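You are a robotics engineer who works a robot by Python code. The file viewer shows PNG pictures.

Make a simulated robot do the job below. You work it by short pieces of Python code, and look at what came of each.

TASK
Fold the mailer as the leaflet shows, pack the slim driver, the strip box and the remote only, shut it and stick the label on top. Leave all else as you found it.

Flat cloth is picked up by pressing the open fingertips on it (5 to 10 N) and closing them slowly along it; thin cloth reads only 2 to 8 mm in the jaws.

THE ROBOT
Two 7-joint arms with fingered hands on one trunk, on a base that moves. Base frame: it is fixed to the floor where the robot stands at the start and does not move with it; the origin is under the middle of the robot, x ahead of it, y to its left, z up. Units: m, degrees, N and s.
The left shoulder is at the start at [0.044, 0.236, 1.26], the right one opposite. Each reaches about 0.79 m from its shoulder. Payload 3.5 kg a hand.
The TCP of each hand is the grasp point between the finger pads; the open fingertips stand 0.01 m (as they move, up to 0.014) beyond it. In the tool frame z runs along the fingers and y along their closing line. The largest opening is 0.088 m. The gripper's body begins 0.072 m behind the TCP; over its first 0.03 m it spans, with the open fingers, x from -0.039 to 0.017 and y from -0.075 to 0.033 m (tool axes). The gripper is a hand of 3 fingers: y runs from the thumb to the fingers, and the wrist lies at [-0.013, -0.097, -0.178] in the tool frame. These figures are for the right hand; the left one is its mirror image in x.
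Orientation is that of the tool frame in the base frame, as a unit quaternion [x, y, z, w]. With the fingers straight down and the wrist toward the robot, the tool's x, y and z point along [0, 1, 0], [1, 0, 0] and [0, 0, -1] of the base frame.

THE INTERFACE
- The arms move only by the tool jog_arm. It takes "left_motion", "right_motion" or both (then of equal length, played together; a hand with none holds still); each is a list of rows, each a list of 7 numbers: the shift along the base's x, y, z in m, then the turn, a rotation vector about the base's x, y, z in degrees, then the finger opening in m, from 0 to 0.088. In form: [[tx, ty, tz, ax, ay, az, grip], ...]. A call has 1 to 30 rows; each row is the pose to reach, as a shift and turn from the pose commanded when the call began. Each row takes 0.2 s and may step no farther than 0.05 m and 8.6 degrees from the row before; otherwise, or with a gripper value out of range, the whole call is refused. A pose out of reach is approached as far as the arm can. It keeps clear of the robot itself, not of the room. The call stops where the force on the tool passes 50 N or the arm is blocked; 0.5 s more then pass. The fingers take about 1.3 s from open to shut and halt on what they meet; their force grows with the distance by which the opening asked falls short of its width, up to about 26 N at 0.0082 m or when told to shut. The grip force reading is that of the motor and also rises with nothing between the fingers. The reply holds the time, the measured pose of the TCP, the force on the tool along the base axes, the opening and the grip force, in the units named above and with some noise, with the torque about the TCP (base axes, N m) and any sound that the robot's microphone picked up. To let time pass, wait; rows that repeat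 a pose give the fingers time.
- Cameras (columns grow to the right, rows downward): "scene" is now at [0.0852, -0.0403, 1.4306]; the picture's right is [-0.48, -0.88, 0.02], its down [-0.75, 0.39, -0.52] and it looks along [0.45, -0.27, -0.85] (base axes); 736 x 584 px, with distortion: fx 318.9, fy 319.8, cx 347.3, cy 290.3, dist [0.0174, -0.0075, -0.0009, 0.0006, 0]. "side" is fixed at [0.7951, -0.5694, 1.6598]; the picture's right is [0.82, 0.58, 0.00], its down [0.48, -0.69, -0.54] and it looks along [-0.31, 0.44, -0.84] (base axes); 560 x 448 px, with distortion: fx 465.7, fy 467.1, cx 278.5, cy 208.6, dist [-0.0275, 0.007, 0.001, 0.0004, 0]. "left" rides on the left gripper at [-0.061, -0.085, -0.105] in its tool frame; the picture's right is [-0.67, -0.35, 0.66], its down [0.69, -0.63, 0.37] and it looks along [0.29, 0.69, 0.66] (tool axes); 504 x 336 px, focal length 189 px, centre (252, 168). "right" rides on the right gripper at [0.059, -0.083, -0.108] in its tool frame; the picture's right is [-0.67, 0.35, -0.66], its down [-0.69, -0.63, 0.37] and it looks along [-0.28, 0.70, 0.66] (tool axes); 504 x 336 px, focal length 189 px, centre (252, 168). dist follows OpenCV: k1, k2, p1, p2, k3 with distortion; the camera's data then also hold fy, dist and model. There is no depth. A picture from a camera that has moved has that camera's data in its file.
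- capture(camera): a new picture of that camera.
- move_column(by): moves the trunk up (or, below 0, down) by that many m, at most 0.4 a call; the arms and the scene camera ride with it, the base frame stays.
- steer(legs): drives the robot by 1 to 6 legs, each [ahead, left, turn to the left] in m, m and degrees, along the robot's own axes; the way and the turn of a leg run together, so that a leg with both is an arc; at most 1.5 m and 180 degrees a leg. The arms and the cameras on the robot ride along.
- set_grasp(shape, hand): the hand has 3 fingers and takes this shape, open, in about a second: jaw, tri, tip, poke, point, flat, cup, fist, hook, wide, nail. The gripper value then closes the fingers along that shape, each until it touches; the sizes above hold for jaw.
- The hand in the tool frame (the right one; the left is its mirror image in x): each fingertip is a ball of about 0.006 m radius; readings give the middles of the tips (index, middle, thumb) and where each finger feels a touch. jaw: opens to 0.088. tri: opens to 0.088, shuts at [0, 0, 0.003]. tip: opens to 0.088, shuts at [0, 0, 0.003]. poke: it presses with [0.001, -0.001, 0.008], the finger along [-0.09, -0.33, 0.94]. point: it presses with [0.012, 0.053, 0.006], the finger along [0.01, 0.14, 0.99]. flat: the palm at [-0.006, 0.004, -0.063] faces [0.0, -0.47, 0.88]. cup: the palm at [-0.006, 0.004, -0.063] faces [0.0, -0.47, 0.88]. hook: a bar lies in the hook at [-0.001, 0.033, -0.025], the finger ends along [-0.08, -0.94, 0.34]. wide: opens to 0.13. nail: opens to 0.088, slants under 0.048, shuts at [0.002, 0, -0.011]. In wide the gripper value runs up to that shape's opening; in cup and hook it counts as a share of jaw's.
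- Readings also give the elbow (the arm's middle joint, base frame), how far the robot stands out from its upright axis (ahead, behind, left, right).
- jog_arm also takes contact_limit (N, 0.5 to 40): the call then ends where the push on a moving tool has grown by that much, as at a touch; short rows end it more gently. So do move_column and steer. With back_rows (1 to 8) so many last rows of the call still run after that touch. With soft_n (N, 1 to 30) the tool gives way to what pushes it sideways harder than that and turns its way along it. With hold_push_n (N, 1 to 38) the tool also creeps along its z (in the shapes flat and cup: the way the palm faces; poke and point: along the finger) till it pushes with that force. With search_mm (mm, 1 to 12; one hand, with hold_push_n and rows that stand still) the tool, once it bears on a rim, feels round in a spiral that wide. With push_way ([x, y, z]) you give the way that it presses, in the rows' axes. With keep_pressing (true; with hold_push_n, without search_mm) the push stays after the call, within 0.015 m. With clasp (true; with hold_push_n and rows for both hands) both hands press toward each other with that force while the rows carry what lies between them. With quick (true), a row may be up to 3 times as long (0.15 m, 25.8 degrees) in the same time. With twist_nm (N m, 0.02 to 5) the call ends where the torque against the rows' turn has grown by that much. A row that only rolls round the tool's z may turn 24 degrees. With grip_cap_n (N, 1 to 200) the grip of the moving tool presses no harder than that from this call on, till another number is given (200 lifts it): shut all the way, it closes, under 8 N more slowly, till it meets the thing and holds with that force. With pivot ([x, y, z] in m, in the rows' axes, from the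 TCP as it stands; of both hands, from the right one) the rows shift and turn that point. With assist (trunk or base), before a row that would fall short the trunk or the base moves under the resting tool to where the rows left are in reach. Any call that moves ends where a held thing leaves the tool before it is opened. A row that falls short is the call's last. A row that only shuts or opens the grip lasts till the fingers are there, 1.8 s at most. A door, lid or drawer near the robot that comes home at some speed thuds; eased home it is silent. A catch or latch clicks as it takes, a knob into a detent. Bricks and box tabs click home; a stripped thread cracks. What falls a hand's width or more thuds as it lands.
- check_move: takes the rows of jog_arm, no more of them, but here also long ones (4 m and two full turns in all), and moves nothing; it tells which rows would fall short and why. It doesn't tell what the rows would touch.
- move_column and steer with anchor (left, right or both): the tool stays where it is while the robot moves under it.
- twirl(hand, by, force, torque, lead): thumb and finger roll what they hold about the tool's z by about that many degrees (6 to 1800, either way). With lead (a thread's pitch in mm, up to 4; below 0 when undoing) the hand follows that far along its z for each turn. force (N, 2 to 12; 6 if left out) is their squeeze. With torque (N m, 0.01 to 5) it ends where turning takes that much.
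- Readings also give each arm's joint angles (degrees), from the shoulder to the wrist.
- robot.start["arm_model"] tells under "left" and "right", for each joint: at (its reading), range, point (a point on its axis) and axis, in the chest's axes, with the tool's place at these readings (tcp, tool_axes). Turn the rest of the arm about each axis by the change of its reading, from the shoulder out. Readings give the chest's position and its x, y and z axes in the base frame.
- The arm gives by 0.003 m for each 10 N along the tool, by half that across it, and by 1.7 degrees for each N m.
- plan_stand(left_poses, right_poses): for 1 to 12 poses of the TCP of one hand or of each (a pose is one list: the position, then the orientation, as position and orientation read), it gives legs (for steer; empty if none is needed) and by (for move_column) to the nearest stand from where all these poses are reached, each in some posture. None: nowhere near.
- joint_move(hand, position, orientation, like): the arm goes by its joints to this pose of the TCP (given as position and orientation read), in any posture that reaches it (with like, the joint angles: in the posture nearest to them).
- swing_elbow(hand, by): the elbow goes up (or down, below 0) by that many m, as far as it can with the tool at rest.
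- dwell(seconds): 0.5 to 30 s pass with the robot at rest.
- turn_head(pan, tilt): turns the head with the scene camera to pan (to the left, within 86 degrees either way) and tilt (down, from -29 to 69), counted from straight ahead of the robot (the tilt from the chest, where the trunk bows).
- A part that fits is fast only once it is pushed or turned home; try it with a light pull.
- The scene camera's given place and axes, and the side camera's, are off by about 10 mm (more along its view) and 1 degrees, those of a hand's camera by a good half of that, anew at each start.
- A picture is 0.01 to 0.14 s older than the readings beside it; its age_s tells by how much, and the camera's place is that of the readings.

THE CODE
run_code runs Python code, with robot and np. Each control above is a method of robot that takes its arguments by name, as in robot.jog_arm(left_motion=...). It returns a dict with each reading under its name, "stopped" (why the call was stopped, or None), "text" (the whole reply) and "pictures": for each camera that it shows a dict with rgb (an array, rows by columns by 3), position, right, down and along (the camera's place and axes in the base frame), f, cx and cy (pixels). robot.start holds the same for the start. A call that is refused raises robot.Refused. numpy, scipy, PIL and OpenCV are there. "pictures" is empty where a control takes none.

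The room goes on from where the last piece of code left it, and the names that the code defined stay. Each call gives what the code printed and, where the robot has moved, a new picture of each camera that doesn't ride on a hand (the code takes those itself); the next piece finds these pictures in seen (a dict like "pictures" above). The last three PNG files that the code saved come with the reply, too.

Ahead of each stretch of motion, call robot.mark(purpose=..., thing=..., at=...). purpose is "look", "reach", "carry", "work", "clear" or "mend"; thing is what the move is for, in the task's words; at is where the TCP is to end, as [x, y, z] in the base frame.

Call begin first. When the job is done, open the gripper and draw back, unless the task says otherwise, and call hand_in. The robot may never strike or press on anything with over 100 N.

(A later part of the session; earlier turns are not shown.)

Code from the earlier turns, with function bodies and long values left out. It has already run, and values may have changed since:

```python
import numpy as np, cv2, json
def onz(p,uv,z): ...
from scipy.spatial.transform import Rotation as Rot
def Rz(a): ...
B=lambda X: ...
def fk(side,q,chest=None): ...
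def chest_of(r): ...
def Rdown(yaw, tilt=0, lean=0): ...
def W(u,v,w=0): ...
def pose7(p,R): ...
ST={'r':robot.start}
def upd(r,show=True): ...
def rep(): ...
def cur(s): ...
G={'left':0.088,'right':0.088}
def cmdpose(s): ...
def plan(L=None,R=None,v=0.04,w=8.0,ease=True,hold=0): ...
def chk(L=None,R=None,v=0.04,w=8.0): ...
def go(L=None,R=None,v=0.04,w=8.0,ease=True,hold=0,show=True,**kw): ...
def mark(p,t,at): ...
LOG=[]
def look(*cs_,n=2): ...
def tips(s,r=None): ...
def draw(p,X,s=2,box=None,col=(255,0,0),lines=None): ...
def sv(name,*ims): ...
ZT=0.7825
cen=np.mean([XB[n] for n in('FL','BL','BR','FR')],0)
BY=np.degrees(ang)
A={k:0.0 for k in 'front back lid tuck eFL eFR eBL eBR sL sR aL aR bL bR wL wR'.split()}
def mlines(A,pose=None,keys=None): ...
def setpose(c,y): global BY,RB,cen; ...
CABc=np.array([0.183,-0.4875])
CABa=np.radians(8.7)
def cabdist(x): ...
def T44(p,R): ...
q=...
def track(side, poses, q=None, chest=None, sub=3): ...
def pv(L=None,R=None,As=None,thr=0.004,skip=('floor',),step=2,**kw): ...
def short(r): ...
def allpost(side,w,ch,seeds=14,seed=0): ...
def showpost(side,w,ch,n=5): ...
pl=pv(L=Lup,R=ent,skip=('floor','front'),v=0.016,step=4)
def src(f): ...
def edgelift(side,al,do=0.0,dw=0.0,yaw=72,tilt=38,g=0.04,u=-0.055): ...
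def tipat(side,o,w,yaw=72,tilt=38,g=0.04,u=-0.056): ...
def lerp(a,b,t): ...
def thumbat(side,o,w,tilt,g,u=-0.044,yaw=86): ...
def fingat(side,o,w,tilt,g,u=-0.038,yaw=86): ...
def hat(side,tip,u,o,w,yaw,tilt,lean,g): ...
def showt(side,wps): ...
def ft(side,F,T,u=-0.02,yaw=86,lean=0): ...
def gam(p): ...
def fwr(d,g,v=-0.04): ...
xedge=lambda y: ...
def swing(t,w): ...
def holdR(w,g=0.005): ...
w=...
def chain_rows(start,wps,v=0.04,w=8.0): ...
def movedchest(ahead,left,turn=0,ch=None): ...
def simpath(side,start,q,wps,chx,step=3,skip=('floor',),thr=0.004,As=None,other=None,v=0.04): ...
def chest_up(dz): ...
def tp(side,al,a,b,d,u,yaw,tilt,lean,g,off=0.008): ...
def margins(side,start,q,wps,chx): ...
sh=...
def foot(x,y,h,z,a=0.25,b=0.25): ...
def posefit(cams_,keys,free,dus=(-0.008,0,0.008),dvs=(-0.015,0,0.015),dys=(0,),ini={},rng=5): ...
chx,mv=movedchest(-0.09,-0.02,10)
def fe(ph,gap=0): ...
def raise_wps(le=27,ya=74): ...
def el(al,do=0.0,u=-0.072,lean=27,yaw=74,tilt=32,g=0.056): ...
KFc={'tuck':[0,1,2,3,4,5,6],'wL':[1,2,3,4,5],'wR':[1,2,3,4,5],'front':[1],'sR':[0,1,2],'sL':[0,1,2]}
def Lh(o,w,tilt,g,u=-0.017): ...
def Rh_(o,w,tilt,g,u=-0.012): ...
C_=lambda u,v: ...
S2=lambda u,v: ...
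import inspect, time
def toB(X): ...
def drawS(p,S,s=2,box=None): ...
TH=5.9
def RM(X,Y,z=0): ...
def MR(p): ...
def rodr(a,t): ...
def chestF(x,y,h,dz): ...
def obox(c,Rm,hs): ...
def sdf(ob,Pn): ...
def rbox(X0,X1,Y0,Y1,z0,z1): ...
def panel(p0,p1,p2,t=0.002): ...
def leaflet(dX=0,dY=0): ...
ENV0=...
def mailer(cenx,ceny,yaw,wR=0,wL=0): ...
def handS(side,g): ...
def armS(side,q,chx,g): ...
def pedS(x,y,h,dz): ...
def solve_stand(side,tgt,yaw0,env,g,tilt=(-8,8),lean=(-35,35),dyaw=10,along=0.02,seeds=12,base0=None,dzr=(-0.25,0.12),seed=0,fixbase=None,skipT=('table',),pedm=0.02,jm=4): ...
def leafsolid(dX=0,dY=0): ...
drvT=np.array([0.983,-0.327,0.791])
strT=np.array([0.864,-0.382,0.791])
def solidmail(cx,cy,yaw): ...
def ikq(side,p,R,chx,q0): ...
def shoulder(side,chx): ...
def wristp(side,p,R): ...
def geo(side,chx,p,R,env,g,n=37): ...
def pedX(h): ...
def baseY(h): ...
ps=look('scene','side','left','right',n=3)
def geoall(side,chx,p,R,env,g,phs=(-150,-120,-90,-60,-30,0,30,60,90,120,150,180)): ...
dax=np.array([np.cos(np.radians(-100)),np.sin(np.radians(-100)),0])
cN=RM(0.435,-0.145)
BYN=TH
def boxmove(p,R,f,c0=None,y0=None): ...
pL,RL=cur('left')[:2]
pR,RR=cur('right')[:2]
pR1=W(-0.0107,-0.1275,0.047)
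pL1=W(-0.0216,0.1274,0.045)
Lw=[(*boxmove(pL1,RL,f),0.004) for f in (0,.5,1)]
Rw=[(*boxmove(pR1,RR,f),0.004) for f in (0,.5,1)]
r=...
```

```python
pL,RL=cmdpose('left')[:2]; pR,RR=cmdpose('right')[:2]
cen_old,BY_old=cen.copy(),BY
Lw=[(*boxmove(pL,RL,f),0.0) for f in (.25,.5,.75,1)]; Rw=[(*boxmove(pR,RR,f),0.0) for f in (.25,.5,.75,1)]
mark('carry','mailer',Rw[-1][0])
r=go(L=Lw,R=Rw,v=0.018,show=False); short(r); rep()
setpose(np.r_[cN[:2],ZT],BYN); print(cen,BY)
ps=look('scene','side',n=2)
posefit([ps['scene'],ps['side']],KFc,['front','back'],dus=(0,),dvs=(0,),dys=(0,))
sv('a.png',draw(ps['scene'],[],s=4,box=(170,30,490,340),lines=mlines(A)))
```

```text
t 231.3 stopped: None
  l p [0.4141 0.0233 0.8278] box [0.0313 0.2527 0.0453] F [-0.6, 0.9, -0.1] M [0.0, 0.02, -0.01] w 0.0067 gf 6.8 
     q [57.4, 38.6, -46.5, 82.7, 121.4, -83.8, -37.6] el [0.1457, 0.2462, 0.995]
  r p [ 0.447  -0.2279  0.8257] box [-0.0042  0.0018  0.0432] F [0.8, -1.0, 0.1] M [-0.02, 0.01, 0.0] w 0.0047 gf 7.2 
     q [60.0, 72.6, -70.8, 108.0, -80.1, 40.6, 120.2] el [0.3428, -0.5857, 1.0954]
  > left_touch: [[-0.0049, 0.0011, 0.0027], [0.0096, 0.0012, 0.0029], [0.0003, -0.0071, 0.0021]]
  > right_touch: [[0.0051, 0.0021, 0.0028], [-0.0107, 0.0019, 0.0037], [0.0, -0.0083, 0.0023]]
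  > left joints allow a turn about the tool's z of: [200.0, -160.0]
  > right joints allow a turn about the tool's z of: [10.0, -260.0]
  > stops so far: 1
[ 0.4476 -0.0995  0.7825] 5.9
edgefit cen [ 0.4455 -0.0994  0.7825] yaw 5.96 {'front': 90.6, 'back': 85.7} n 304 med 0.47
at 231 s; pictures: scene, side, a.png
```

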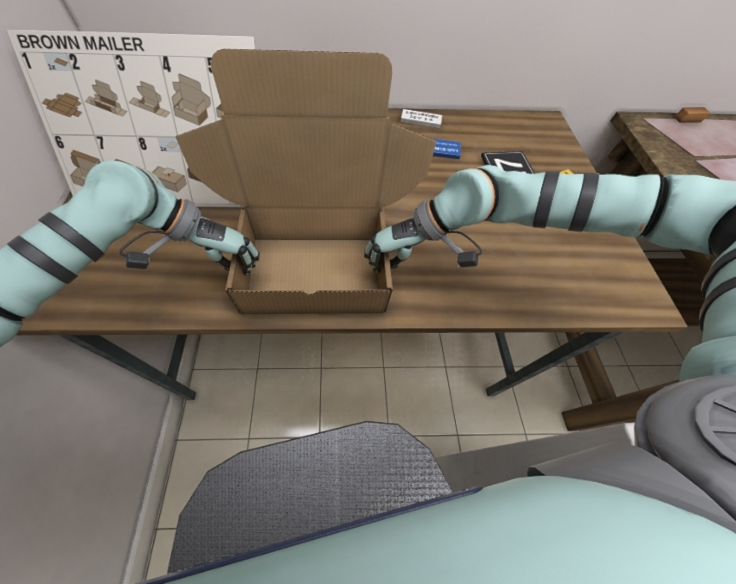

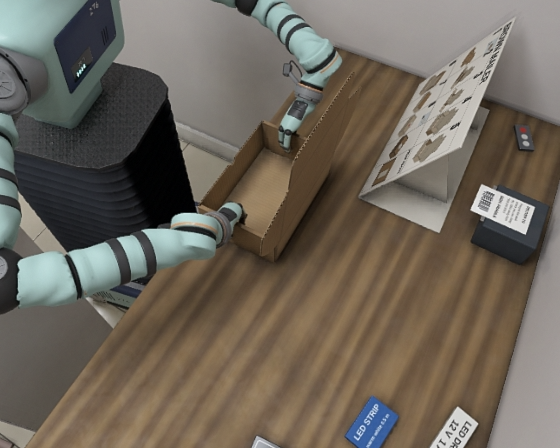

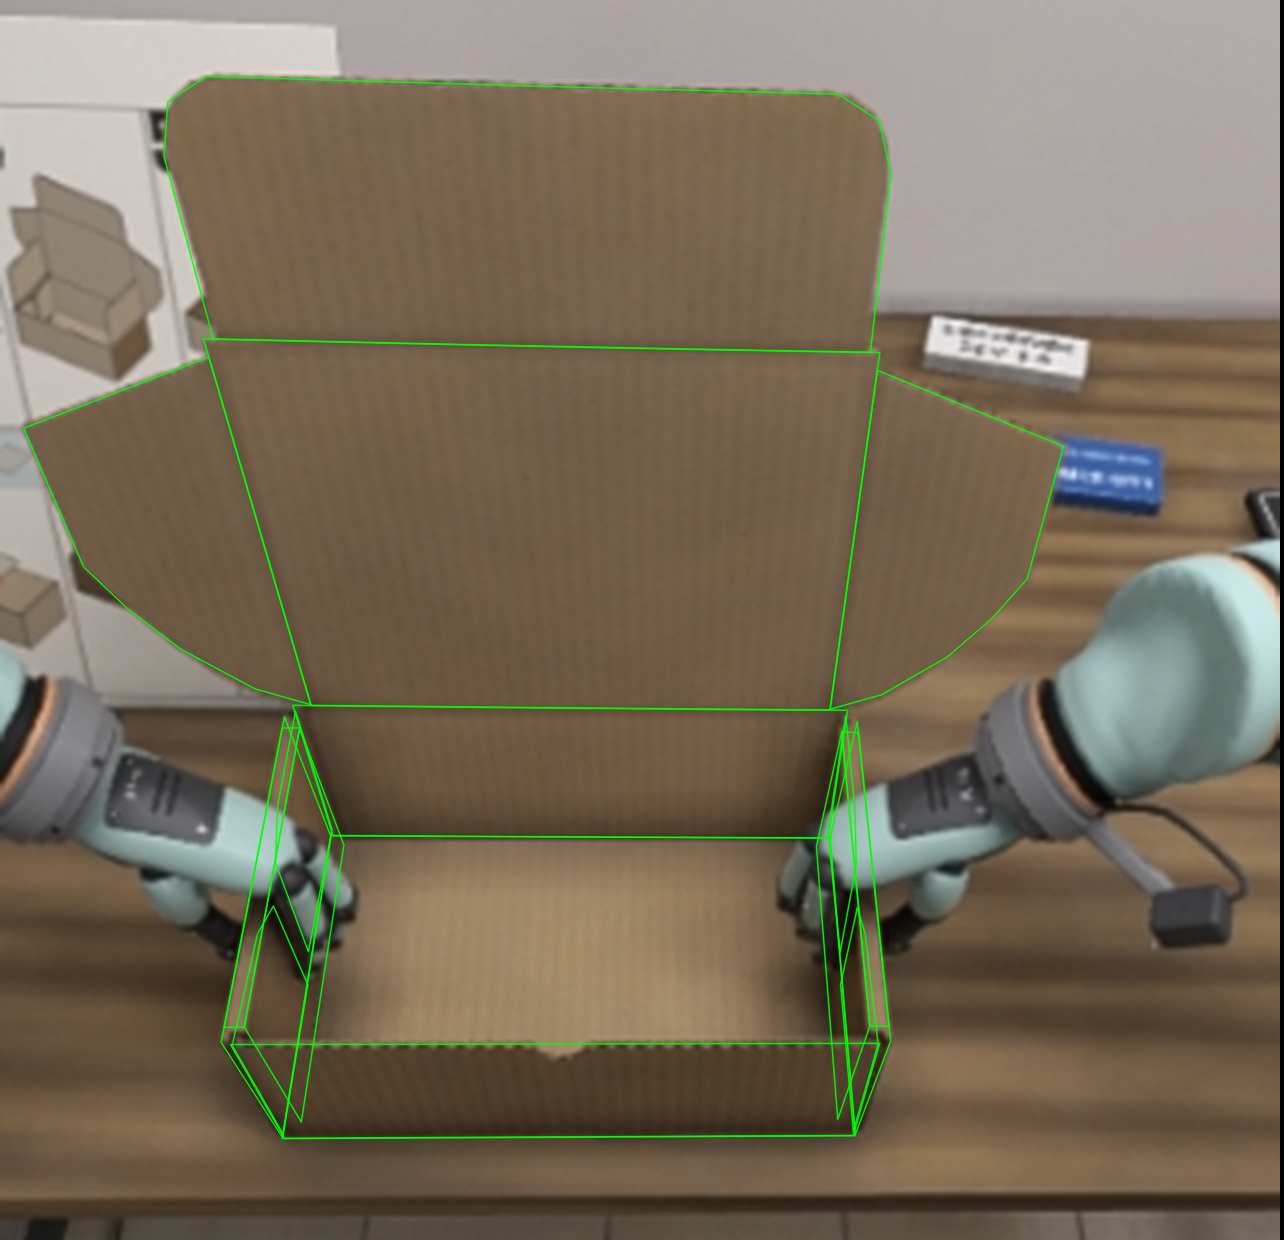

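```python
setpose(np.array([0.4455,-0.0994,ZT]),5.96); A['front']=90; A['back']=85.7
def envnow(lX=0,lY=0): return {**ENV0,**leaflet(lX,lY),**mailer(cen[0],cen[1],BY)}
def armS2(side,q,chx,g):
    o=fk(side,q,chx); p,R,pts=o[0],o[1],np.array(o[2])
    n,c,r=handS(side,g); C=p+c@R.T
    t=np.linspace(0,1,16)[:,None]
    fo=pts[5]+(pts[4]-pts[5])*t*1.25; fr=np.interp(t[:,0],[0,.15,.3,.5,.7,1],[.046,.042,.038,.039,.043,.05])
    up=pts[1]+(pts[3]-pts[1])*np.linspace(0,1,10)[:,None]
    return p,R,pts,n+['fore']*16+['upper']*10,np.vstack([C,fo,up]),np.r_[r,fr,np.full(10,.06)]
def clr(side,q,chx,g,env,thr=0.03):
    p,R,pts,n,C,r=armS2(side,q,chx,g); o={}
    for k,ob in env.items():
        d=sdf(ob,C)-r; i=d.argmin()
        if d[i]<thr: o[k+':'+n[i]]=int(round(d[i]*1000))
    return o,pts
def sim(side,start,q,wps,chx,env,step=3,thr=0.03,v=0.04,show=True):
    rows=chain_rows(start,wps,v=v); tr=track(side,rows,q=np.array(q,float),chest=chx)
    for i,(w,t) in enumerate(zip(rows,tr)):
        if show and (i%step==step-1 or i==len(rows)-1):
            o,pts=clr(side,t[0],chx,w[2],env,thr); e=np.linalg.norm(fk(side,t[0],chx)[0]-w[0])
            print('%2d'%i,np.round(MR(w[0]),2),np.round(t[0]).astype(int).tolist(),'el',np.round(MR(pts[3]),2),'MISS %.3f'%e if e>0.002 else '',o)
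    return rows[-1],tr[-1][0]
tr=track('right',[cmdpose('right')]); print(type(tr[0]),len(tr[0]),tr[0][0])
def basenow():
    x,y,h=ST['r']['robot x, y, heading']; return x,y,h
def ride_to(w,b0,b1):
    Rd=Rz(b1[2]-b0[2]); return (np.array([b1[0],b1[1],0])+Rd@(w[0]-np.array([b0[0],b0[1],0])),Rd@w[1],w[2])
def roomb(X,Y,h): b=RM(X,Y); return (b[0],b[1],h+TH)
bN=basenow(); S1=roomb(0.082,-0.21,30); print(bN,S1)
env=envnow(); chN=chest_of(ST['r'])
pR,RR=cmdpose('right')[:2]
P1=ride_to((RM(0.62,-0.48,0.99),Rdown(5,10,10),0.06),S1,bN)
wps=[(pR,RR,0.03),(pR+[0,0,0.07],RR,0.03),(RM(0.41,-0.38,0.95),Rdown(70,8,0),0.04),P1]
w,q=sim('right',cmdpose('right'),ST['r']['right_joint angles'],wps,chN,env)
print('after steer+column')
ch1=chestF(*S1,-0.2); w=ride_to(w,bN,S1); 
w,q=sim('right',(fk('right',q,ch1)[0],fk('right',q,ch1)[1],0.06),q,[(w[0]-[0,0,0.09],w[1],0.06),(drvT+[-0.04,-0.03,0.07],Rdown(-10,7,15),0.06),(drvT+[0,0,0.02],Rdown(-10,7,15),0.06),(drvT,Rdown(-10,7,15),0.06)],ch1,env)
```

```text
<class 'tuple'> 3 [ 59.5965  72.2771 -70.7464 107.4243 -79.7938  40.4136 119.6158]
(-0.038, -0.1926, 17.8) (np.float64(0.10315206372893013), np.float64(-0.20045860357805234), 35.9)
Traceback (most recent call last):
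  File "code169", line 34, in <module>
    w,q=sim('right',cmdpose('right'),ST['r']['right_joint angles'],wps,chN,env)
        ~~~^^^^^^^^^^^^^^^^^^^^^^^^^^^^^^^^^^^^^^^^^^^^^^^^^^^^^^^^^^^^^^^^^^^^
  File "code169", line 17, in sim
    rows=chain_rows(start,wps,v=v); tr=track(side,rows,q=np.array(q,float),chest=chx)
  File "code117", line 6, in chain_rows
    for t in np.linspace(0,1,21)[1:]: D.append(lerp(a,b,t))
                                               ~~~~^^^^^^^
  File "code80", line 2, in lerp
    def lerp(a,b,t): return (a[0]+(b[0]-a[0])*t,slerpR(a[1],b[1],t),a[2]+(b[2]-a[2])*t)
                                                                    ~^^^
IndexError: tuple index out of range
at 231 s; pictures: none, as the robot has not moved
```

```python
def cp(s): 
    c=cmdpose(s); return (c[0],c[1],float(G[s]))
def qn(s): return np.array(ST['r'][s+'_joint angles'],float)
w,q=sim('right',cp('right'),qn('right'),wps,chN,env)
print('after steer+column')
ch1=chestF(*S1,-0.2); w=ride_to(w,bN,S1); 
w,q=sim('right',(fk('right',q,ch1)[0],fk('right',q,ch1)[1],0.06),q,[(w[0]-[0,0,0.09],w[1],0.06),(drvT+[-0.04,-0.03,0.07],Rdown(-10,7,15),0.06),(drvT+[0,0,0.02],Rdown(-10,7,15),0.06),(drvT,Rdown(-10,7,15),0.06)],ch1,env)
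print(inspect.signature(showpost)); showpost('right',(drvT,Rdown(-10,7,15),0.06),ch1)
```

```text
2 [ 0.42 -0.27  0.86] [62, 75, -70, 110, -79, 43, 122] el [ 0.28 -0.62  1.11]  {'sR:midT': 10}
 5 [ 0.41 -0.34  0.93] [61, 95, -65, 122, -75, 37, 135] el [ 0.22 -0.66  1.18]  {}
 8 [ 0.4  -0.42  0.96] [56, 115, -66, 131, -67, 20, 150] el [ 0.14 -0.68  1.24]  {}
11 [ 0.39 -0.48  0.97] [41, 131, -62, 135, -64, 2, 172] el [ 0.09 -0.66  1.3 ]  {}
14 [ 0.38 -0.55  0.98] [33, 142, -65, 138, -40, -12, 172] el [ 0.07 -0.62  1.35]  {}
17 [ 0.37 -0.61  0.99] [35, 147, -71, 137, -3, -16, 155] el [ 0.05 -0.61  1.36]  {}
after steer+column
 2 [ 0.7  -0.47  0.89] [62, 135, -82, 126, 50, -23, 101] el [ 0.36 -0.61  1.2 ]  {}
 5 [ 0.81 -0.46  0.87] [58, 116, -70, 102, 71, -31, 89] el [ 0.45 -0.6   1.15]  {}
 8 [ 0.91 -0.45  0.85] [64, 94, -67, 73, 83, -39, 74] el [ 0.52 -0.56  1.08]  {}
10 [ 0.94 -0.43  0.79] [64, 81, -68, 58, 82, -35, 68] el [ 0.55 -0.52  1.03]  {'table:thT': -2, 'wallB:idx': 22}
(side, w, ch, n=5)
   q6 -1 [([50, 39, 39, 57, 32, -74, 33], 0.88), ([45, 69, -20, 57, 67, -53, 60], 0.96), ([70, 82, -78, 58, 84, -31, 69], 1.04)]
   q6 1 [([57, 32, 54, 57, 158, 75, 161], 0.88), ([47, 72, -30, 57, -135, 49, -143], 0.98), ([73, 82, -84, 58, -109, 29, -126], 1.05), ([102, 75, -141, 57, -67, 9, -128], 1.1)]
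at 231 s; pictures: none, as the robot has not moved
```

```python
P1=ride_to((RM(0.75,-0.47,0.99),Rdown(-3,10,12),0.06),S1,bN); print(MR(P1[0]))
wpsR=[(pR,RR,0.03),(pR+[0,0,0.065],RR,0.03),(RM(0.44,-0.37,0.905),Rdown(72,10,0),0.04),(RM(0.48,-0.5,0.94),Rdown(25,12,5),0.05),P1]
w,q=sim('right',cp('right'),qn('right'),wpsR,chN,env,step=2)
qR1=q
for f in (0,.33,.66,1):
    bb=tuple(np.array(bN)+(np.array(S1)-np.array(bN))*f); print(f,clr('right',q,chestF(*bb,-0.112),0.06,env,0.06)[0])
pL,RL=cmdpose('left')[:2]
PL=ride_to((RM(0.40,0.15,1.0),Rdown(-15,0,0),0.03),S1,bN); print(MR(PL[0]))
wpsL=[(pL,RL,0.03),(pL+[0,0,0.065],RL,0.03),(RM(0.39,0.02,0.93),Rdown(-72,5,0),0.03),PL]
w,q=sim('left',cp('left'),qn('left'),wpsL,chN,env,step=2)
for f in (0,.33,.66,1):
    bb=tuple(np.array(bN)+(np.array(S1)-np.array(bN))*f); print(f,clr('left',q,chestF(*bb,-0.112),0.03,env,0.08)[0])
pl=plan(L=wpsL,R=wpsR); print({k:len(v) for k,v in pl.items()}); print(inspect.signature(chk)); chk(pl)
```

```text
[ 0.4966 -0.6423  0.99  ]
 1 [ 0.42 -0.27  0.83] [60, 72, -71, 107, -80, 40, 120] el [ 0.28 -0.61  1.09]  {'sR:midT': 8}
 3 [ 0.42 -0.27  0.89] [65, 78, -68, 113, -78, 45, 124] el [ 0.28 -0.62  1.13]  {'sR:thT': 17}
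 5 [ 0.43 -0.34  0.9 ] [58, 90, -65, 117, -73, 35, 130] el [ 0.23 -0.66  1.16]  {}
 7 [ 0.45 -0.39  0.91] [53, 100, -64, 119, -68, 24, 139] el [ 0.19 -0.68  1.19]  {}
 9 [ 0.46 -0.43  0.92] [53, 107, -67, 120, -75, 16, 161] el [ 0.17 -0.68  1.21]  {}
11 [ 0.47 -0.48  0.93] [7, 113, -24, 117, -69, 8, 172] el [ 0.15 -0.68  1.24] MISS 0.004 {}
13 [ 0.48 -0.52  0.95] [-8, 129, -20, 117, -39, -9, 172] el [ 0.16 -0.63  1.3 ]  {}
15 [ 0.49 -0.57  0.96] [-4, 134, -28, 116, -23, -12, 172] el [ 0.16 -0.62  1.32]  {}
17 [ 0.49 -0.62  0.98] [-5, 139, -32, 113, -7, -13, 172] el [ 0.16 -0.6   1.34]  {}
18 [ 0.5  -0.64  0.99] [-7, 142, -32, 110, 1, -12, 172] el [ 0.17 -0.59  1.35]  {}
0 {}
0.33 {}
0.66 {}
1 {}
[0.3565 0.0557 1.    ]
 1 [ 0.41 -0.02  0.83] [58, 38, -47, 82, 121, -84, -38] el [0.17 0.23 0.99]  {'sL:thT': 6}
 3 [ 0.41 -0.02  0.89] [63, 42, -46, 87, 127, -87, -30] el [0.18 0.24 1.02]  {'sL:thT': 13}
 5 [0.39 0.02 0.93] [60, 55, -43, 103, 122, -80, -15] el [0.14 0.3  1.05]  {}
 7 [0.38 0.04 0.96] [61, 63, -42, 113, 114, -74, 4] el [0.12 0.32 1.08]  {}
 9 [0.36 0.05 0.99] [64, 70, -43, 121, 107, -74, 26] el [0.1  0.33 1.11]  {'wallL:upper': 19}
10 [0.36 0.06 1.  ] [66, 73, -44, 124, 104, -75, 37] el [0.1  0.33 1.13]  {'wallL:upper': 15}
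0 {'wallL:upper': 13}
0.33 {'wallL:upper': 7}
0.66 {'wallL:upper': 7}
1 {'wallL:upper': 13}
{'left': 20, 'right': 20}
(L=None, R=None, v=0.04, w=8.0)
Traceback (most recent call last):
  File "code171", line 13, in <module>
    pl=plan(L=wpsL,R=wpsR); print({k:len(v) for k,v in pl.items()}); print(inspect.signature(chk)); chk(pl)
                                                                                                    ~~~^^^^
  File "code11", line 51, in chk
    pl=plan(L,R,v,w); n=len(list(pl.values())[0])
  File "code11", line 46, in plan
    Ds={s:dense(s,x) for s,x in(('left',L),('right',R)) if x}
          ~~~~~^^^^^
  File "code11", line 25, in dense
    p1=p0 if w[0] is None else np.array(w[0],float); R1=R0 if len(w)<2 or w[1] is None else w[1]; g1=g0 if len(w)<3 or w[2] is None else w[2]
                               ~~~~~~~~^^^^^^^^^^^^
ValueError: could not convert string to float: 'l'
at 231 s; pictures: none, as the robot has not moved
```

```python
wpsR=[(pR,RR,0.03),(pR+[0,0,0.062],RR,0.035),(RM(0.43,-0.37,0.91),Rdown(85,8,0),0.06)]
w,qA=sim('right',cp('right'),qn('right'),wpsR,chN,env,step=2)
P1=ride_to((RM(0.76,-0.47,0.99),Rdown(-5,8,14),0.06),S1,bN)
fam=[q for f_ in allpost('right',P1,chN) for q in (f_ if np.ndim(f_)==2 else [f_])]
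print(len(fam))
fam=sorted([q for q in fam if q[5]<0],key=lambda q:np.abs(np.array(q)-np.array([55,100,-55,95,70,-30,75])).sum())
for q in fam[:3]: print(np.round(q), np.round(MR(fk('right',q,chN)[2][3]),2))
qB=np.array(fam[0])
def jsim(side,q0,q1,chx,g,env,n=8,thr=0.05):
    for t in np.linspace(0,1,n+1):
        q=np.array(q0)+(np.array(q1)-np.array(q0))*t; o,pts=clr(side,q,chx,g,env,thr); p,R=fk(side,q,chx)[:2]
        print('%.2f'%t,np.round(MR(p),2),'z',np.round(MR(R[:,2]),2),'el',np.round(MR(pts[3]),2),o)
jsim('right',qA,qB,chN,0.06,env)
for tgtL in [(RM(0.42,0.0,0.97),Rdown(-70,-10,0),0.03),(RM(0.43,0.0,0.96),Rdown(-50,-10,0),0.03),(RM(0.42,0.0,0.96),Rdown(-84,-20,0),0.03)]:
    wpsL=[(pL,RL,0.03),(pL+[0,0,0.065],RL,0.03),tgtL]
    w,q=sim('left',cp('left'),qn('left'),wpsL,chN,env,step=20,thr=0.06)
    for f in (0,.5,1):
        bb=tuple(np.array(bN)+(np.array(S1)-np.array(bN))*f); print('  ',f,clr('left',q,chestF(*bb,-0.112),0.03,env,0.08)[0])
    w=ride_to(w,bN,S1); w=(w[0]-[0,0,0.09],w[1],w[2]); t=track('left',[w,w],q=q,chest=ch1); print('   col',np.round(MR(w[0]),2),clr('left',t[-1][0],ch1,0.03,env,0.08)[0])
```

```text
1 [ 0.42 -0.27  0.83] [60, 72, -71, 107, -80, 40, 120] el [ 0.28 -0.61  1.09]  {'sR:midT': 7}
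 3 [ 0.42 -0.27  0.88] [65, 77, -69, 112, -79, 45, 123] el [ 0.28 -0.62  1.12]  {'sR:thT': 13}
 5 [ 0.43 -0.34  0.9 ] [59, 88, -64, 114, -69, 44, 117] el [ 0.24 -0.66  1.15]  {}
 6 [ 0.43 -0.37  0.91] [55, 94, -61, 114, -62, 43, 112] el [ 0.21 -0.67  1.17]  {}
Traceback (most recent call last):
  File "code172", line 4, in <module>
    fam=[q for f_ in allpost('right',P1,chN) for q in (f_ if np.ndim(f_)==2 else [f_])]
                                                             ~~~~~~~^^^^
ValueError: setting an array element with a sequence. The requested array has an inhomogeneous shape after 2 dimensions. The detected shape was (2, 7) + inhomogeneous part.
at 231 s; pictures: none, as the robot has not moved
```

```python
def postures(side,w,chx):
    out=[]
    def rec(o):
        try:
            a=np.array(o,float)
            if a.shape==(7,): out.append(a); return
        except Exception: pass
        if isinstance(o,(list,tuple)):
            for e in o: rec(e)
    rec(allpost(side,w,chx)); 
    return [q for q in out if np.linalg.norm(fk(side,q,chx)[0]-w[0])<0.003]
fam=postures('right',P1,chN); print(len(fam))
fam=sorted([q for q in fam if q[5]<0],key=lambda q:np.abs(np.array(q)-np.array([55,100,-55,95,70,-30,75])).sum())
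for q in fam[:3]: print(np.round(q), np.round(MR(fk('right',q,chN)[2][3]),2))
qB=np.array(fam[0])
def jsim(side,q0,q1,chx,g,env,n=8,thr=0.05):
    for t in np.linspace(0,1,n+1):
        q=np.array(q0)+(np.array(q1)-np.array(q0))*t; o,pts=clr(side,q,chx,g,env,thr); p,R=fk(side,q,chx)[:2]
        print('%.2f'%t,np.round(MR(p),2),'z',np.round(MR(R[:,2]),2),'el',np.round(MR(pts[3]),2),o)
jsim('right',qA,qB,chN,0.06,env)
for tgtL in [(RM(0.42,0.0,0.97),Rdown(-70,-10,0),0.03),(RM(0.43,0.0,0.96),Rdown(-50,-10,0),0.03),(RM(0.42,0.0,0.96),Rdown(-84,-20,0),0.03)]:
    wpsL=[(pL,RL,0.03),(pL+[0,0,0.065],RL,0.03),tgtL]
    w,q=sim('left',cp('left'),qn('left'),wpsL,chN,env,step=20,thr=0.06)
    for f in (0,.5,1):
        bb=tuple(np.array(bN)+(np.array(S1)-np.array(bN))*f); print('  ',f,clr('left',q,chestF(*bb,-0.112),0.03,env,0.08)[0])
    w=ride_to(w,bN,S1); w=(w[0]-[0,0,0.09],w[1],w[2]); t=track('left',[w,w],q=q,chest=ch1); print('   col',np.round(MR(w[0]),2),clr('left',t[-1][0],ch1,0.03,env,0.08)[0])
```

```text
61
[ 41. 121. -58. 109.  72. -31.  92.] [ 0.12 -0.67  1.27]
[ 59. 120. -73. 110.  72. -34.  90.] [ 0.11 -0.68  1.26]
[ 23. 125. -44. 109.  70. -25.  96.] [ 0.13 -0.66  1.29]
0.00 [ 0.43 -0.37  0.91] z [ 0.03  0.14 -0.99] el [ 0.21 -0.67  1.17] {}
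0.12 [ 0.45 -0.37  0.93] z [ 0.06  0.27 -0.96] el [ 0.2  -0.67  1.18] {'wR:mid': 49}
0.25 [ 0.48 -0.39  0.96] z [ 0.13  0.37 -0.92] el [ 0.19 -0.68  1.19] {'wR:mid': 29}
0.38 [ 0.5  -0.42  0.98] z [ 0.22  0.4  -0.89] el [ 0.18 -0.68  1.2 ] {'wR:idxT': 41}
0.50 [ 0.53 -0.46  0.99] z [ 0.3   0.38 -0.87] el [ 0.16 -0.68  1.22] {}
0.62 [ 0.54 -0.51  1.  ] z [ 0.35  0.33 -0.88] el [ 0.15 -0.68  1.23] {}
0.75 [ 0.54 -0.56  1.  ] z [ 0.36  0.25 -0.9 ] el [ 0.14 -0.68  1.24] {}
0.88 [ 0.53 -0.61  0.99] z [ 0.32  0.19 -0.93] el [ 0.13 -0.68  1.26] {}
1.00 [ 0.51 -0.65  0.99] z [ 0.24  0.15 -0.96] el [ 0.12 -0.67  1.27] {}
 6 [0.42 0.   0.97] [79, 49, -54, 94, 124, -93, -1] el [0.2  0.25 1.11]  {}
   0 {'lid:palm': 77, 'wL:palm': 79, 'wL2:palm': 77}
   0.5 {'wallL:upper': 71, 'lid:mid': 66, 'wL:mid': 41, 'wL2:mid': 43}
   1 {'wallL:upper': 59, 'wL:mid': 38, 'wL2:idx': 69}
   col [0.48 0.12 0.88] {'wallL:upper': 39, 'wL:mid': 32, 'wL2:idx': 64}
 8 [ 0.43 -0.    0.96] [79, 50, -56, 97, 112, -86, 18] el [0.2  0.26 1.11]  {'lid:mid': 57, 'wL:mid': 57, 'wL2:mid': 57}
   0 {'lid:mid': 58, 'wL:mid': 58, 'wL2:mid': 58, 'sL:idxT': 77}
   0.5 {'wallL:upper': 67, 'lid:idx': 65, 'wL:mid': 22, 'wL2:mid': 35}
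   1 {'wallL:upper': 55, 'wL:idx': 38, 'wL2:idx': 74}
   col [0.49 0.12 0.87] {'table:idxT': 77, 'wallL:upper': 36, 'wL:idx': 36, 'wL2:idx': 71}
 7 [0.42 0.   0.96] [84, 44, -59, 89, 128, -103, -8] el [0.23 0.23 1.12]  {}
   0 {'sL:idxT': 73}
   0.5 {'lid:mid': 59, 'wL:palm': 43, 'wL2:palm': 43}
   1 {'wallL:upper': 77, 'wL:mid': 25, 'wL2:mid': 56}
   col [0.48 0.12 0.87] {'table:idxT': 74, 'wallL:upper': 57, 'wL:palm': 23, 'wL2:mid': 52}
at 231 s; pictures: none, as the robot has not moved
```

```python
for q in sorted(fam,key=lambda q:fk('right',q,chN)[2][3][2]):
    pts=fk('right',q,chN)[2]
    if pts[3][1]<-0.5 : print(np.round(q).astype(int).tolist(), np.round(MR(pts[3]),2), clr('right',q,chN,0.06,env,0.1)[0])
tgtL=(RM(0.395,0.0,0.97),Rdown(-78,-16,0),0.03)
wpsL=[(pL,RL,0.03),(pL+[0,0,0.062],RL,0.03),tgtL]
w,q=sim('left',cp('left'),qn('left'),wpsL,chN,env,step=2,thr=0.06)
for f in (0,.5,1):
    bb=tuple(np.array(bN)+(np.array(S1)-np.array(bN))*f); print('  ',f,clr('left',q,chestF(*bb,-0.112),0.03,env,0.08)[0])
w=ride_to(w,bN,S1); w=(w[0]-[0,0,0.09],w[1],w[2]); t=track('left',[w,w],q=q,chest=ch1); print('   col',np.round(MR(w[0]),2),clr('left',t[-1][0],ch1,0.03,env,0.08)[0])
```

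```text
[34, 31, 52, 109, 63, -129, 53] [ 0.23 -0.53  0.92] {'table:upper': 99, 'cab:upper': 2}
[17, 47, 39, 108, 72, -112, 66] [ 0.17 -0.62  0.95] {'cab:upper': -31}
[6, 60, 33, 108, 75, -97, 71] [ 0.13 -0.67  0.99] {'cab:upper': -13}
[-5, 73, 30, 107, 77, -82, 76] [ 0.11 -0.7   1.06] {'cab:upper': 50}
[-18, 85, 30, 106, 77, -67, 80] [ 0.1  -0.71  1.12] {}
[-35, 94, 37, 105, 77, -55, 83] [ 0.1  -0.71  1.17] {}
[140, 126, -140, 108, 73, -53, 81] [ 0.1  -0.7   1.18] {}
[-44, 97, 43, 105, 77, -51, 84] [ 0.1  -0.7   1.19] {}
[131, 124, -134, 109, 73, -49, 82] [ 0.1 -0.7  1.2] {}
[-53, 99, 50, 104, 76, -48, 85] [ 0.1 -0.7  1.2] {}
[122, 122, -127, 109, 72, -46, 84] [ 0.1  -0.69  1.21] {}
[-62, 100, 57, 104, 75, -45, 86] [ 0.1  -0.7   1.22] {}
[113, 121, -119, 110, 72, -44, 85] [ 0.1  -0.69  1.22] {}
[95, 120, -104, 110, 72, -41, 87] [ 0.11 -0.69  1.23] {}
[77, 120, -88, 110, 72, -38, 88] [ 0.11 -0.68  1.25] {}
[59, 120, -73, 110, 72, -34, 90] [ 0.11 -0.68  1.26] {}
[41, 121, -58, 109, 72, -31, 92] [ 0.12 -0.67  1.27] {}
[23, 125, -44, 109, 70, -25, 96] [ 0.13 -0.66  1.29] {}
[8, 130, -34, 108, 63, -18, 105] [ 0.14 -0.64  1.31] {}
[-1, 135, -31, 107, 50, -12, 120] [ 0.15 -0.62  1.33] {}
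[-5, 138, -30, 107, 35, -9, 137] [ 0.16 -0.61  1.33] {}
[-8, 140, -30, 107, 19, -8, 154] [ 0.17 -0.6   1.34] {}
[-13, 144, -30, 107, -21, -8, -161] [ 0.18 -0.58  1.35] {}
 1 [ 0.41 -0.02  0.83] [58, 38, -47, 82, 121, -84, -38] el [0.17 0.23 0.99]  {'table:thT': 37, 'sL:thT': 6, 'fr:idx': 55}
 3 [ 0.41 -0.02  0.89] [63, 42, -46, 87, 126, -87, -30] el [0.18 0.24 1.03]  {'sL:thT': 15, 'fr:idxT': 60}
 5 [ 0.4  -0.01  0.94] [75, 48, -53, 96, 125, -93, -10] el [0.2  0.25 1.09]  {}
 6 [ 0.4  -0.    0.97] [82, 49, -57, 98, 127, -98, -1] el [0.21 0.25 1.12]  {}
   0 {}
   0.5 {'wallL:upper': 73, 'lid:mid': 79, 'wL:palm': 66, 'wL2:palm': 66}
   1 {'wallL:upper': 60, 'wL:mid': 43, 'wL2:mid': 67}
   col [0.45 0.11 0.88] {'wallL:upper': 41, 'wL:mid': 36, 'wL2:mid': 61}
at 231 s; pictures: none, as the robot has not moved
```

```python
wpsR=[(pR,RR,0.03),(pR+[0,0,0.062],RR,0.035),(RM(0.425,-0.40,0.91),Rdown(85,8,0),0.06)]
w,qA=sim('right',cp('right'),qn('right'),wpsR,chN,env,show=False)
qB=np.array([77,120,-88,110,72,-38,88.])
jsim('right',qA,qB,chN,0.06,env,n=6)
w=ride_to(P1,bN,S1)
w,q=sim('right',(fk('right',qB,ch1)[0],fk('right',qB,ch1)[1],0.06),qB,[(w[0]-[0,0,0.09],w[1],0.06),(drvT+[-0.04,-0.03,0.07],Rdown(-10,7,15),0.06),(drvT+[0,0,0.02],Rdown(-10,7,15),0.06)],ch1,env,thr=0.06)
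mark('clear','mailer',wpsR[-1][0])
r=go(L=[(pL,RL,0.03)],R=[(pR,RR,0.03)],show=False,grip_cap_n=200); short(r)
print(r['left_width'],r['right_width'])
if r['left_width']>0.02 and r['right_width']>0.02:
    r=go(L=wpsL[1:],R=wpsR[1:],v=0.035,show=False); short(r); rep()
```

```text
0.00 [ 0.42 -0.4   0.91] z [ 0.03  0.14 -0.99] el [ 0.2  -0.67  1.18] {}
0.17 [ 0.46 -0.4   0.95] z [ 0.14  0.29 -0.95] el [ 0.19 -0.68  1.2 ] {'wR:mid': 45}
0.33 [ 0.51 -0.42  0.98] z [ 0.27  0.34 -0.9 ] el [ 0.18 -0.68  1.21] {'wR:idxT': 45}
0.50 [ 0.54 -0.47  1.01] z [ 0.39  0.31 -0.87] el [ 0.16 -0.68  1.22] {}
0.67 [ 0.56 -0.54  1.02] z [ 0.43  0.22 -0.88] el [ 0.14 -0.68  1.23] {}
0.83 [ 0.54 -0.6   1.01] z [ 0.38  0.14 -0.91] el [ 0.13 -0.68  1.24] {}
1.00 [ 0.51 -0.65  1.  ] z [ 0.24  0.13 -0.96] el [ 0.11 -0.68  1.25] {}
 2 [ 0.83 -0.46  0.88] [78, 112, -87, 97, 76, -35, 85] el [ 0.46 -0.6   1.14]  {}
 5 [ 0.92 -0.44  0.84] [78, 92, -87, 69, 85, -33, 74] el [ 0.53 -0.54  1.09]  {'table:thT': 44, 'wallB:idx': 44}
 6 [ 0.94 -0.43  0.81] [77, 84, -87, 60, 88, -31, 69] el [ 0.55 -0.51  1.06]  {'table:thT': 18, 'wallB:idx': 22}
0.0309 0.0271
t 236.1 stopped: None
  l p [0.3934 0.0385 0.9697] box [-0.0375  0.1426  0.1872] F [0.2, 0.0, 0.0] M [0.01, 0.02, 0.0] w 0.031 gf 0.1 
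     q [81.8, 49.3, -57.0, 98.1, 127.2, -98.4, -1.5] el [0.1782, 0.2702, 1.1225]
  r p [ 0.4655 -0.3568  0.9102] box [-0.0068 -0.2581  0.1277] F [-0.1, 0.2, -0.2] M [-0.01, 0.01, -0.03] w 0.0621 gf 0.1 
     q [50.4, 98.2, -59.0, 112.8, -55.4, 45.4, 102.1] el [0.2633, -0.6529, 1.1799]
  > left joints allow a turn about the tool's z of: [50.0, -160.0]
  > right joints allow a turn about the tool's z of: [20.0, -310.0]
  > stops so far: 1
at 236 s; pictures: scene, side
```

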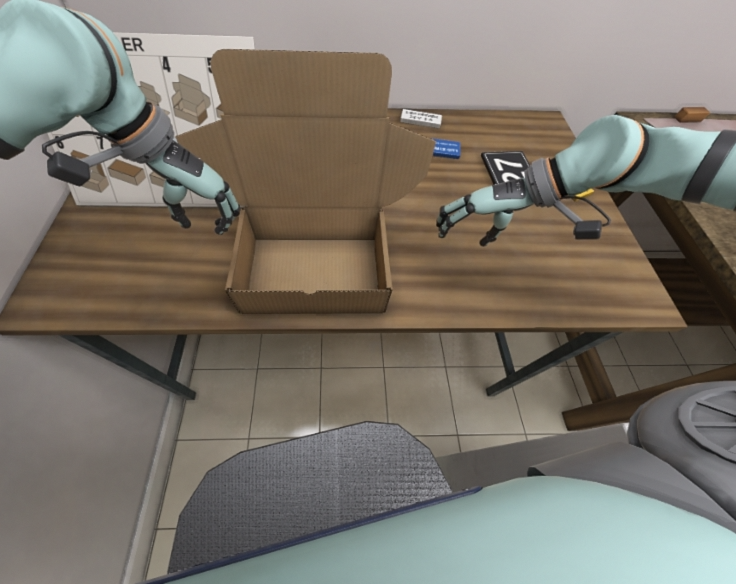

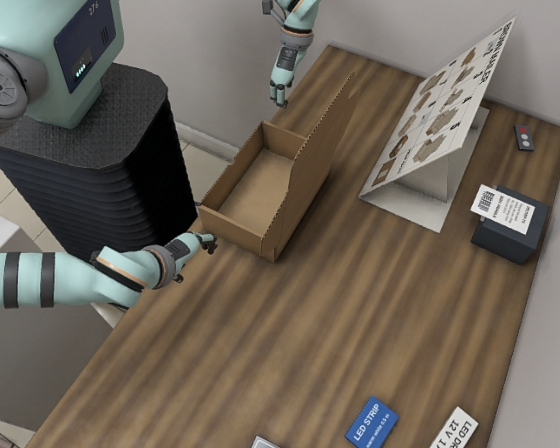

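```python
seenb=[]
for e in LOG:
    rr_=e['r'] if isinstance(e,dict) and 'r' in e else None
    if rr_ is not None:
        b_=tuple(rr_['robot x, y, heading'])
        if not seenb or seenb[-1][0]!=b_: seenb.append((b_,rr_['time_s']))
print(seenb[:20]); print(mv, sh)
print(movedchest(0.1,0,30)[0]-chest_of(ST['r'])[0], movedchest(0.0,0,30)[0]-chest_of(ST['r'])[0])
print(robot.plan_stand(right_poses=[list(pose7(drvT,Rdown(-10,7,15)))])['text'])
```

```text
[]
<function movedchest.<locals>.<lambda> at 0x7f19d4a809a0> (-0.09, -0.02, 10)
Traceback (most recent call last):
  File "code176", line 8, in <module>
    print(movedchest(0.1,0,30)[0]-chest_of(ST['r'])[0], movedchest(0.0,0,30)[0]-chest_of(ST['r'])[0])
          ~~~~~~~~~~~~~~~~~~~~~~~^~~~~~~~~~~~~~~~~~~~~
ValueError: setting an array element with a sequence. The requested array has an inhomogeneous shape after 2 dimensions. The detected shape was (2, 3) + inhomogeneous part.
at 236 s; pictures: none, as the robot has not moved
```

```python
print(type(LOG[-1]), [type(e) for e in LOG[-1]] if not isinstance(LOG[-1],dict) else LOG[-1].keys())
seenb=[]
for e in LOG:
    rr_=[x for x in (e.values() if isinstance(e,dict) else e) if isinstance(x,dict) and 'robot x, y, heading' in x]
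    if rr_:
        b_=tuple(rr_[0]['robot x, y, heading'])
        if not seenb or seenb[-1][0]!=b_: seenb.append((b_,rr_[0]['time_s']))
print(seenb[:20])
print(robot.plan_stand(right_poses=[list(map(float,pose7(drvT,Rdown(-10,7,15))))])['text'])
```

```text
<class 'tuple'> [<class 'dict'>, <class 'dict'>]
[((0.0028, -0.0026, 0.1), 5.4), ((0.0473, -0.157, 7.6), 40.2), ((0.0473, -0.1571, 7.6), 44.8), ((0.0473, -0.157, 7.6), 56.5), ((0.0473, -0.1571, 7.6), 59.6), ((0.0472, -0.157, 7.6), 85.4), ((0.0473, -0.1571, 7.6), 87.8), ((0.0473, -0.157, 7.6), 134.0), ((0.0473, -0.1571, 7.6), 135.8), ((0.0473, -0.157, 7.6), 147.1), ((0.0473, -0.1571, 7.6), 148.4), ((-0.0382, -0.1927, 17.8), 180.0), ((-0.038, -0.1926, 17.8), 185.0), ((-0.0381, -0.1925, 17.8), 221.4), ((-0.038, -0.1926, 17.8), 222.5)]
legs: [[0.225, -0.075, 0.0]]
by: -0.1
at 236 s; pictures: scene, side
```

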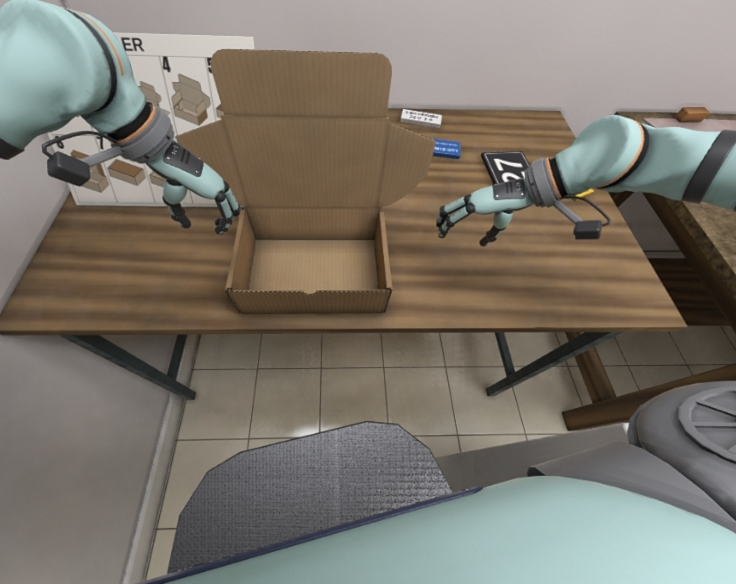

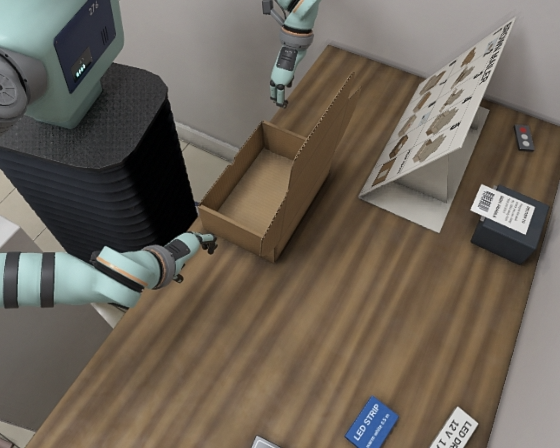

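```python
def leg_to(b1,b0=None):
    b0=b0 or basenow(); th=b1[2]-b0[2]; d=Rz(b0[2]+th/2).T@np.array([b1[0]-b0[0],b1[1]-b0[1],0])
    k=1 if abs(th)<0.1 else np.radians(th/2)/np.sin(np.radians(th/2))
    return [float(d[0]*k),float(d[1]*k),float(th)]
def qq(R): return [float(x) for x in Rot.from_matrix(R).as_quat()]
mark('reach','slim driver',drvT)
r=robot.joint_move(hand='right',position=[float(x) for x in P1[0]],orientation=qq(P1[1]),like=[float(x) for x in qB]); upd(r,False); short(r); rep()
S1=roomb(0.082,-0.204,30); lg=leg_to(S1); print(lg)
qR_=qn('right')
ok=all(not clr('right',qR_,chestF(*(np.array(bN)+(np.array(S1)-np.array(bN))*f),-0.112),0.06,env,0.025)[0] for f in (0,.3,.6,1)); print(ok)
if ok and qR_[5]<0:
    r=robot.steer(legs=[lg]); upd(r,False); short(r); print(r['stopped'],r['robot x, y, heading'],np.round(MR([*r['robot x, y, heading'][:2],0]),3)); rep()
```

```text
t 238.6 stopped: None
  l p [0.393  0.0389 0.9693] box [-0.0379  0.143   0.1868] F [-0.6, 0.3, 0.0] M [0.01, 0.0, 0.01] w 0.031 gf 0.1 
     q [81.5, 49.3, -57.0, 98.0, 127.1, -98.3, -1.7] el [0.177, 0.2688, 1.121]
  r p [ 0.569  -0.59    0.9897] box [ 0.0719 -0.5008  0.2072] F [0.3, 0.0, -0.8] M [-0.01, -0.01, -0.01] w 0.0621 gf 0.1 
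     q [71.6, 120.0, -83.1, 110.9, 72.7, -37.6, 89.6] el [0.1777, -0.6712, 1.2498]
  > stops so far: 1
[0.1250500038584816, -0.06543198203502795, 18.099999999999998]
True
None [0.1102, -0.1899, 35.6] [ 0.09 -0.2   0.  ]
t 240.6 stopped: None
  l p [0.4425 0.1594 0.9686] box [0.0239 0.2577 0.1861] F [-0.5, 0.6, 0.1] M [-0.01, 0.01, 0.01] w 0.031 gf 0.0 
     q [81.6, 49.4, -57.0, 98.2, 127.1, -98.3, -1.6] el [0.1717, 0.3139, 1.1226]
  r p [ 0.8066 -0.3829  0.9905] box [ 0.3297 -0.3195  0.208 ] F [0.2, -0.3, -0.1] M [0.02, 0.01, 0.01] w 0.0621 gf 0.0 
     q [71.5, 120.1, -83.1, 111.0, 72.6, -37.5, 89.5] el [0.4613, -0.5845, 1.2501]
  > stops so far: 1
at 241 s; pictures: scene, side
```

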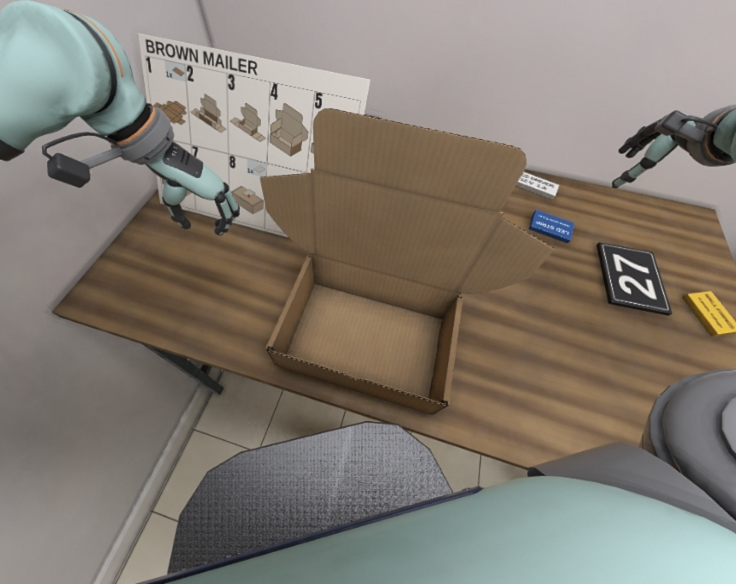

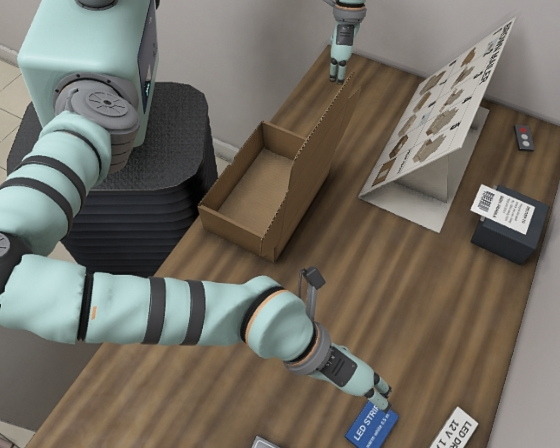

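```python
pA=look('scene','side','right',n=3)
sv('a.png',draw(pA['right'],[drvT,strT],s=3.5))
ch1=chestF(*basenow(),-0.2)
w=cp('left'); w=(w[0]-[0,0,0.088],w[1],w[2]); t=track('left',[w,w],q=qn('left'),chest=ch1); print('left after column',clr('left',t[-1][0],ch1,0.03,env,0.08)[0])
print(np.linalg.norm(wristp('right',drvT,Rdown(-10,7,15))-shoulder('right',ch1)))
r=robot.move_column(by=-0.085); upd(r,False); short(r); rep(); print(r['chest position'],r['chest axes'],r['trunk travel left (down, up)']); print(chestF(*basenow(),-0.197))
```

```text
left after column {'wallL:upper': 29, 'wL:mid': 35, 'wL2:mid': 63}
0.563602690124587
t 242.2 stopped: None
  l p [0.4432 0.1592 0.8855] box [0.0246 0.2574 0.103 ] F [0.0, -0.8, 0.6] M [0.05, 0.0, 0.03] w 0.031 gf 0.0 
     q [92.0, 57.0, -60.5, 108.4, 128.5, -93.3, 2.9] el [0.1795, 0.3433, 1.05]
  r p [ 0.8045 -0.3836  0.907 ] box [ 0.3275 -0.3199  0.1245] F [-0.6, -0.1, 0.9] M [-0.01, 0.04, 0.0] w 0.0621 gf 0.1 
     q [44.5, 134.3, -61.3, 116.0, 68.3, -20.3, 96.1] el [0.4568, -0.5312, 1.2142]
  > stops so far: 1
[0.1535, -0.161, 1.0427] [[0.7788, 0.5622, -0.2781], [-0.5851, 0.8109, 0.0008], [0.226, 0.1621, 0.9606]] [-0.129, 0.326]
(array([ 0.1483, -0.1626,  1.0515]), array([[ 0.7898, -0.5821,  0.1933],
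       [ 0.5654,  0.8131,  0.1384],
       [-0.2377,  0.    ,  0.9713]]))
at 242 s; pictures: scene, side, a.png
```

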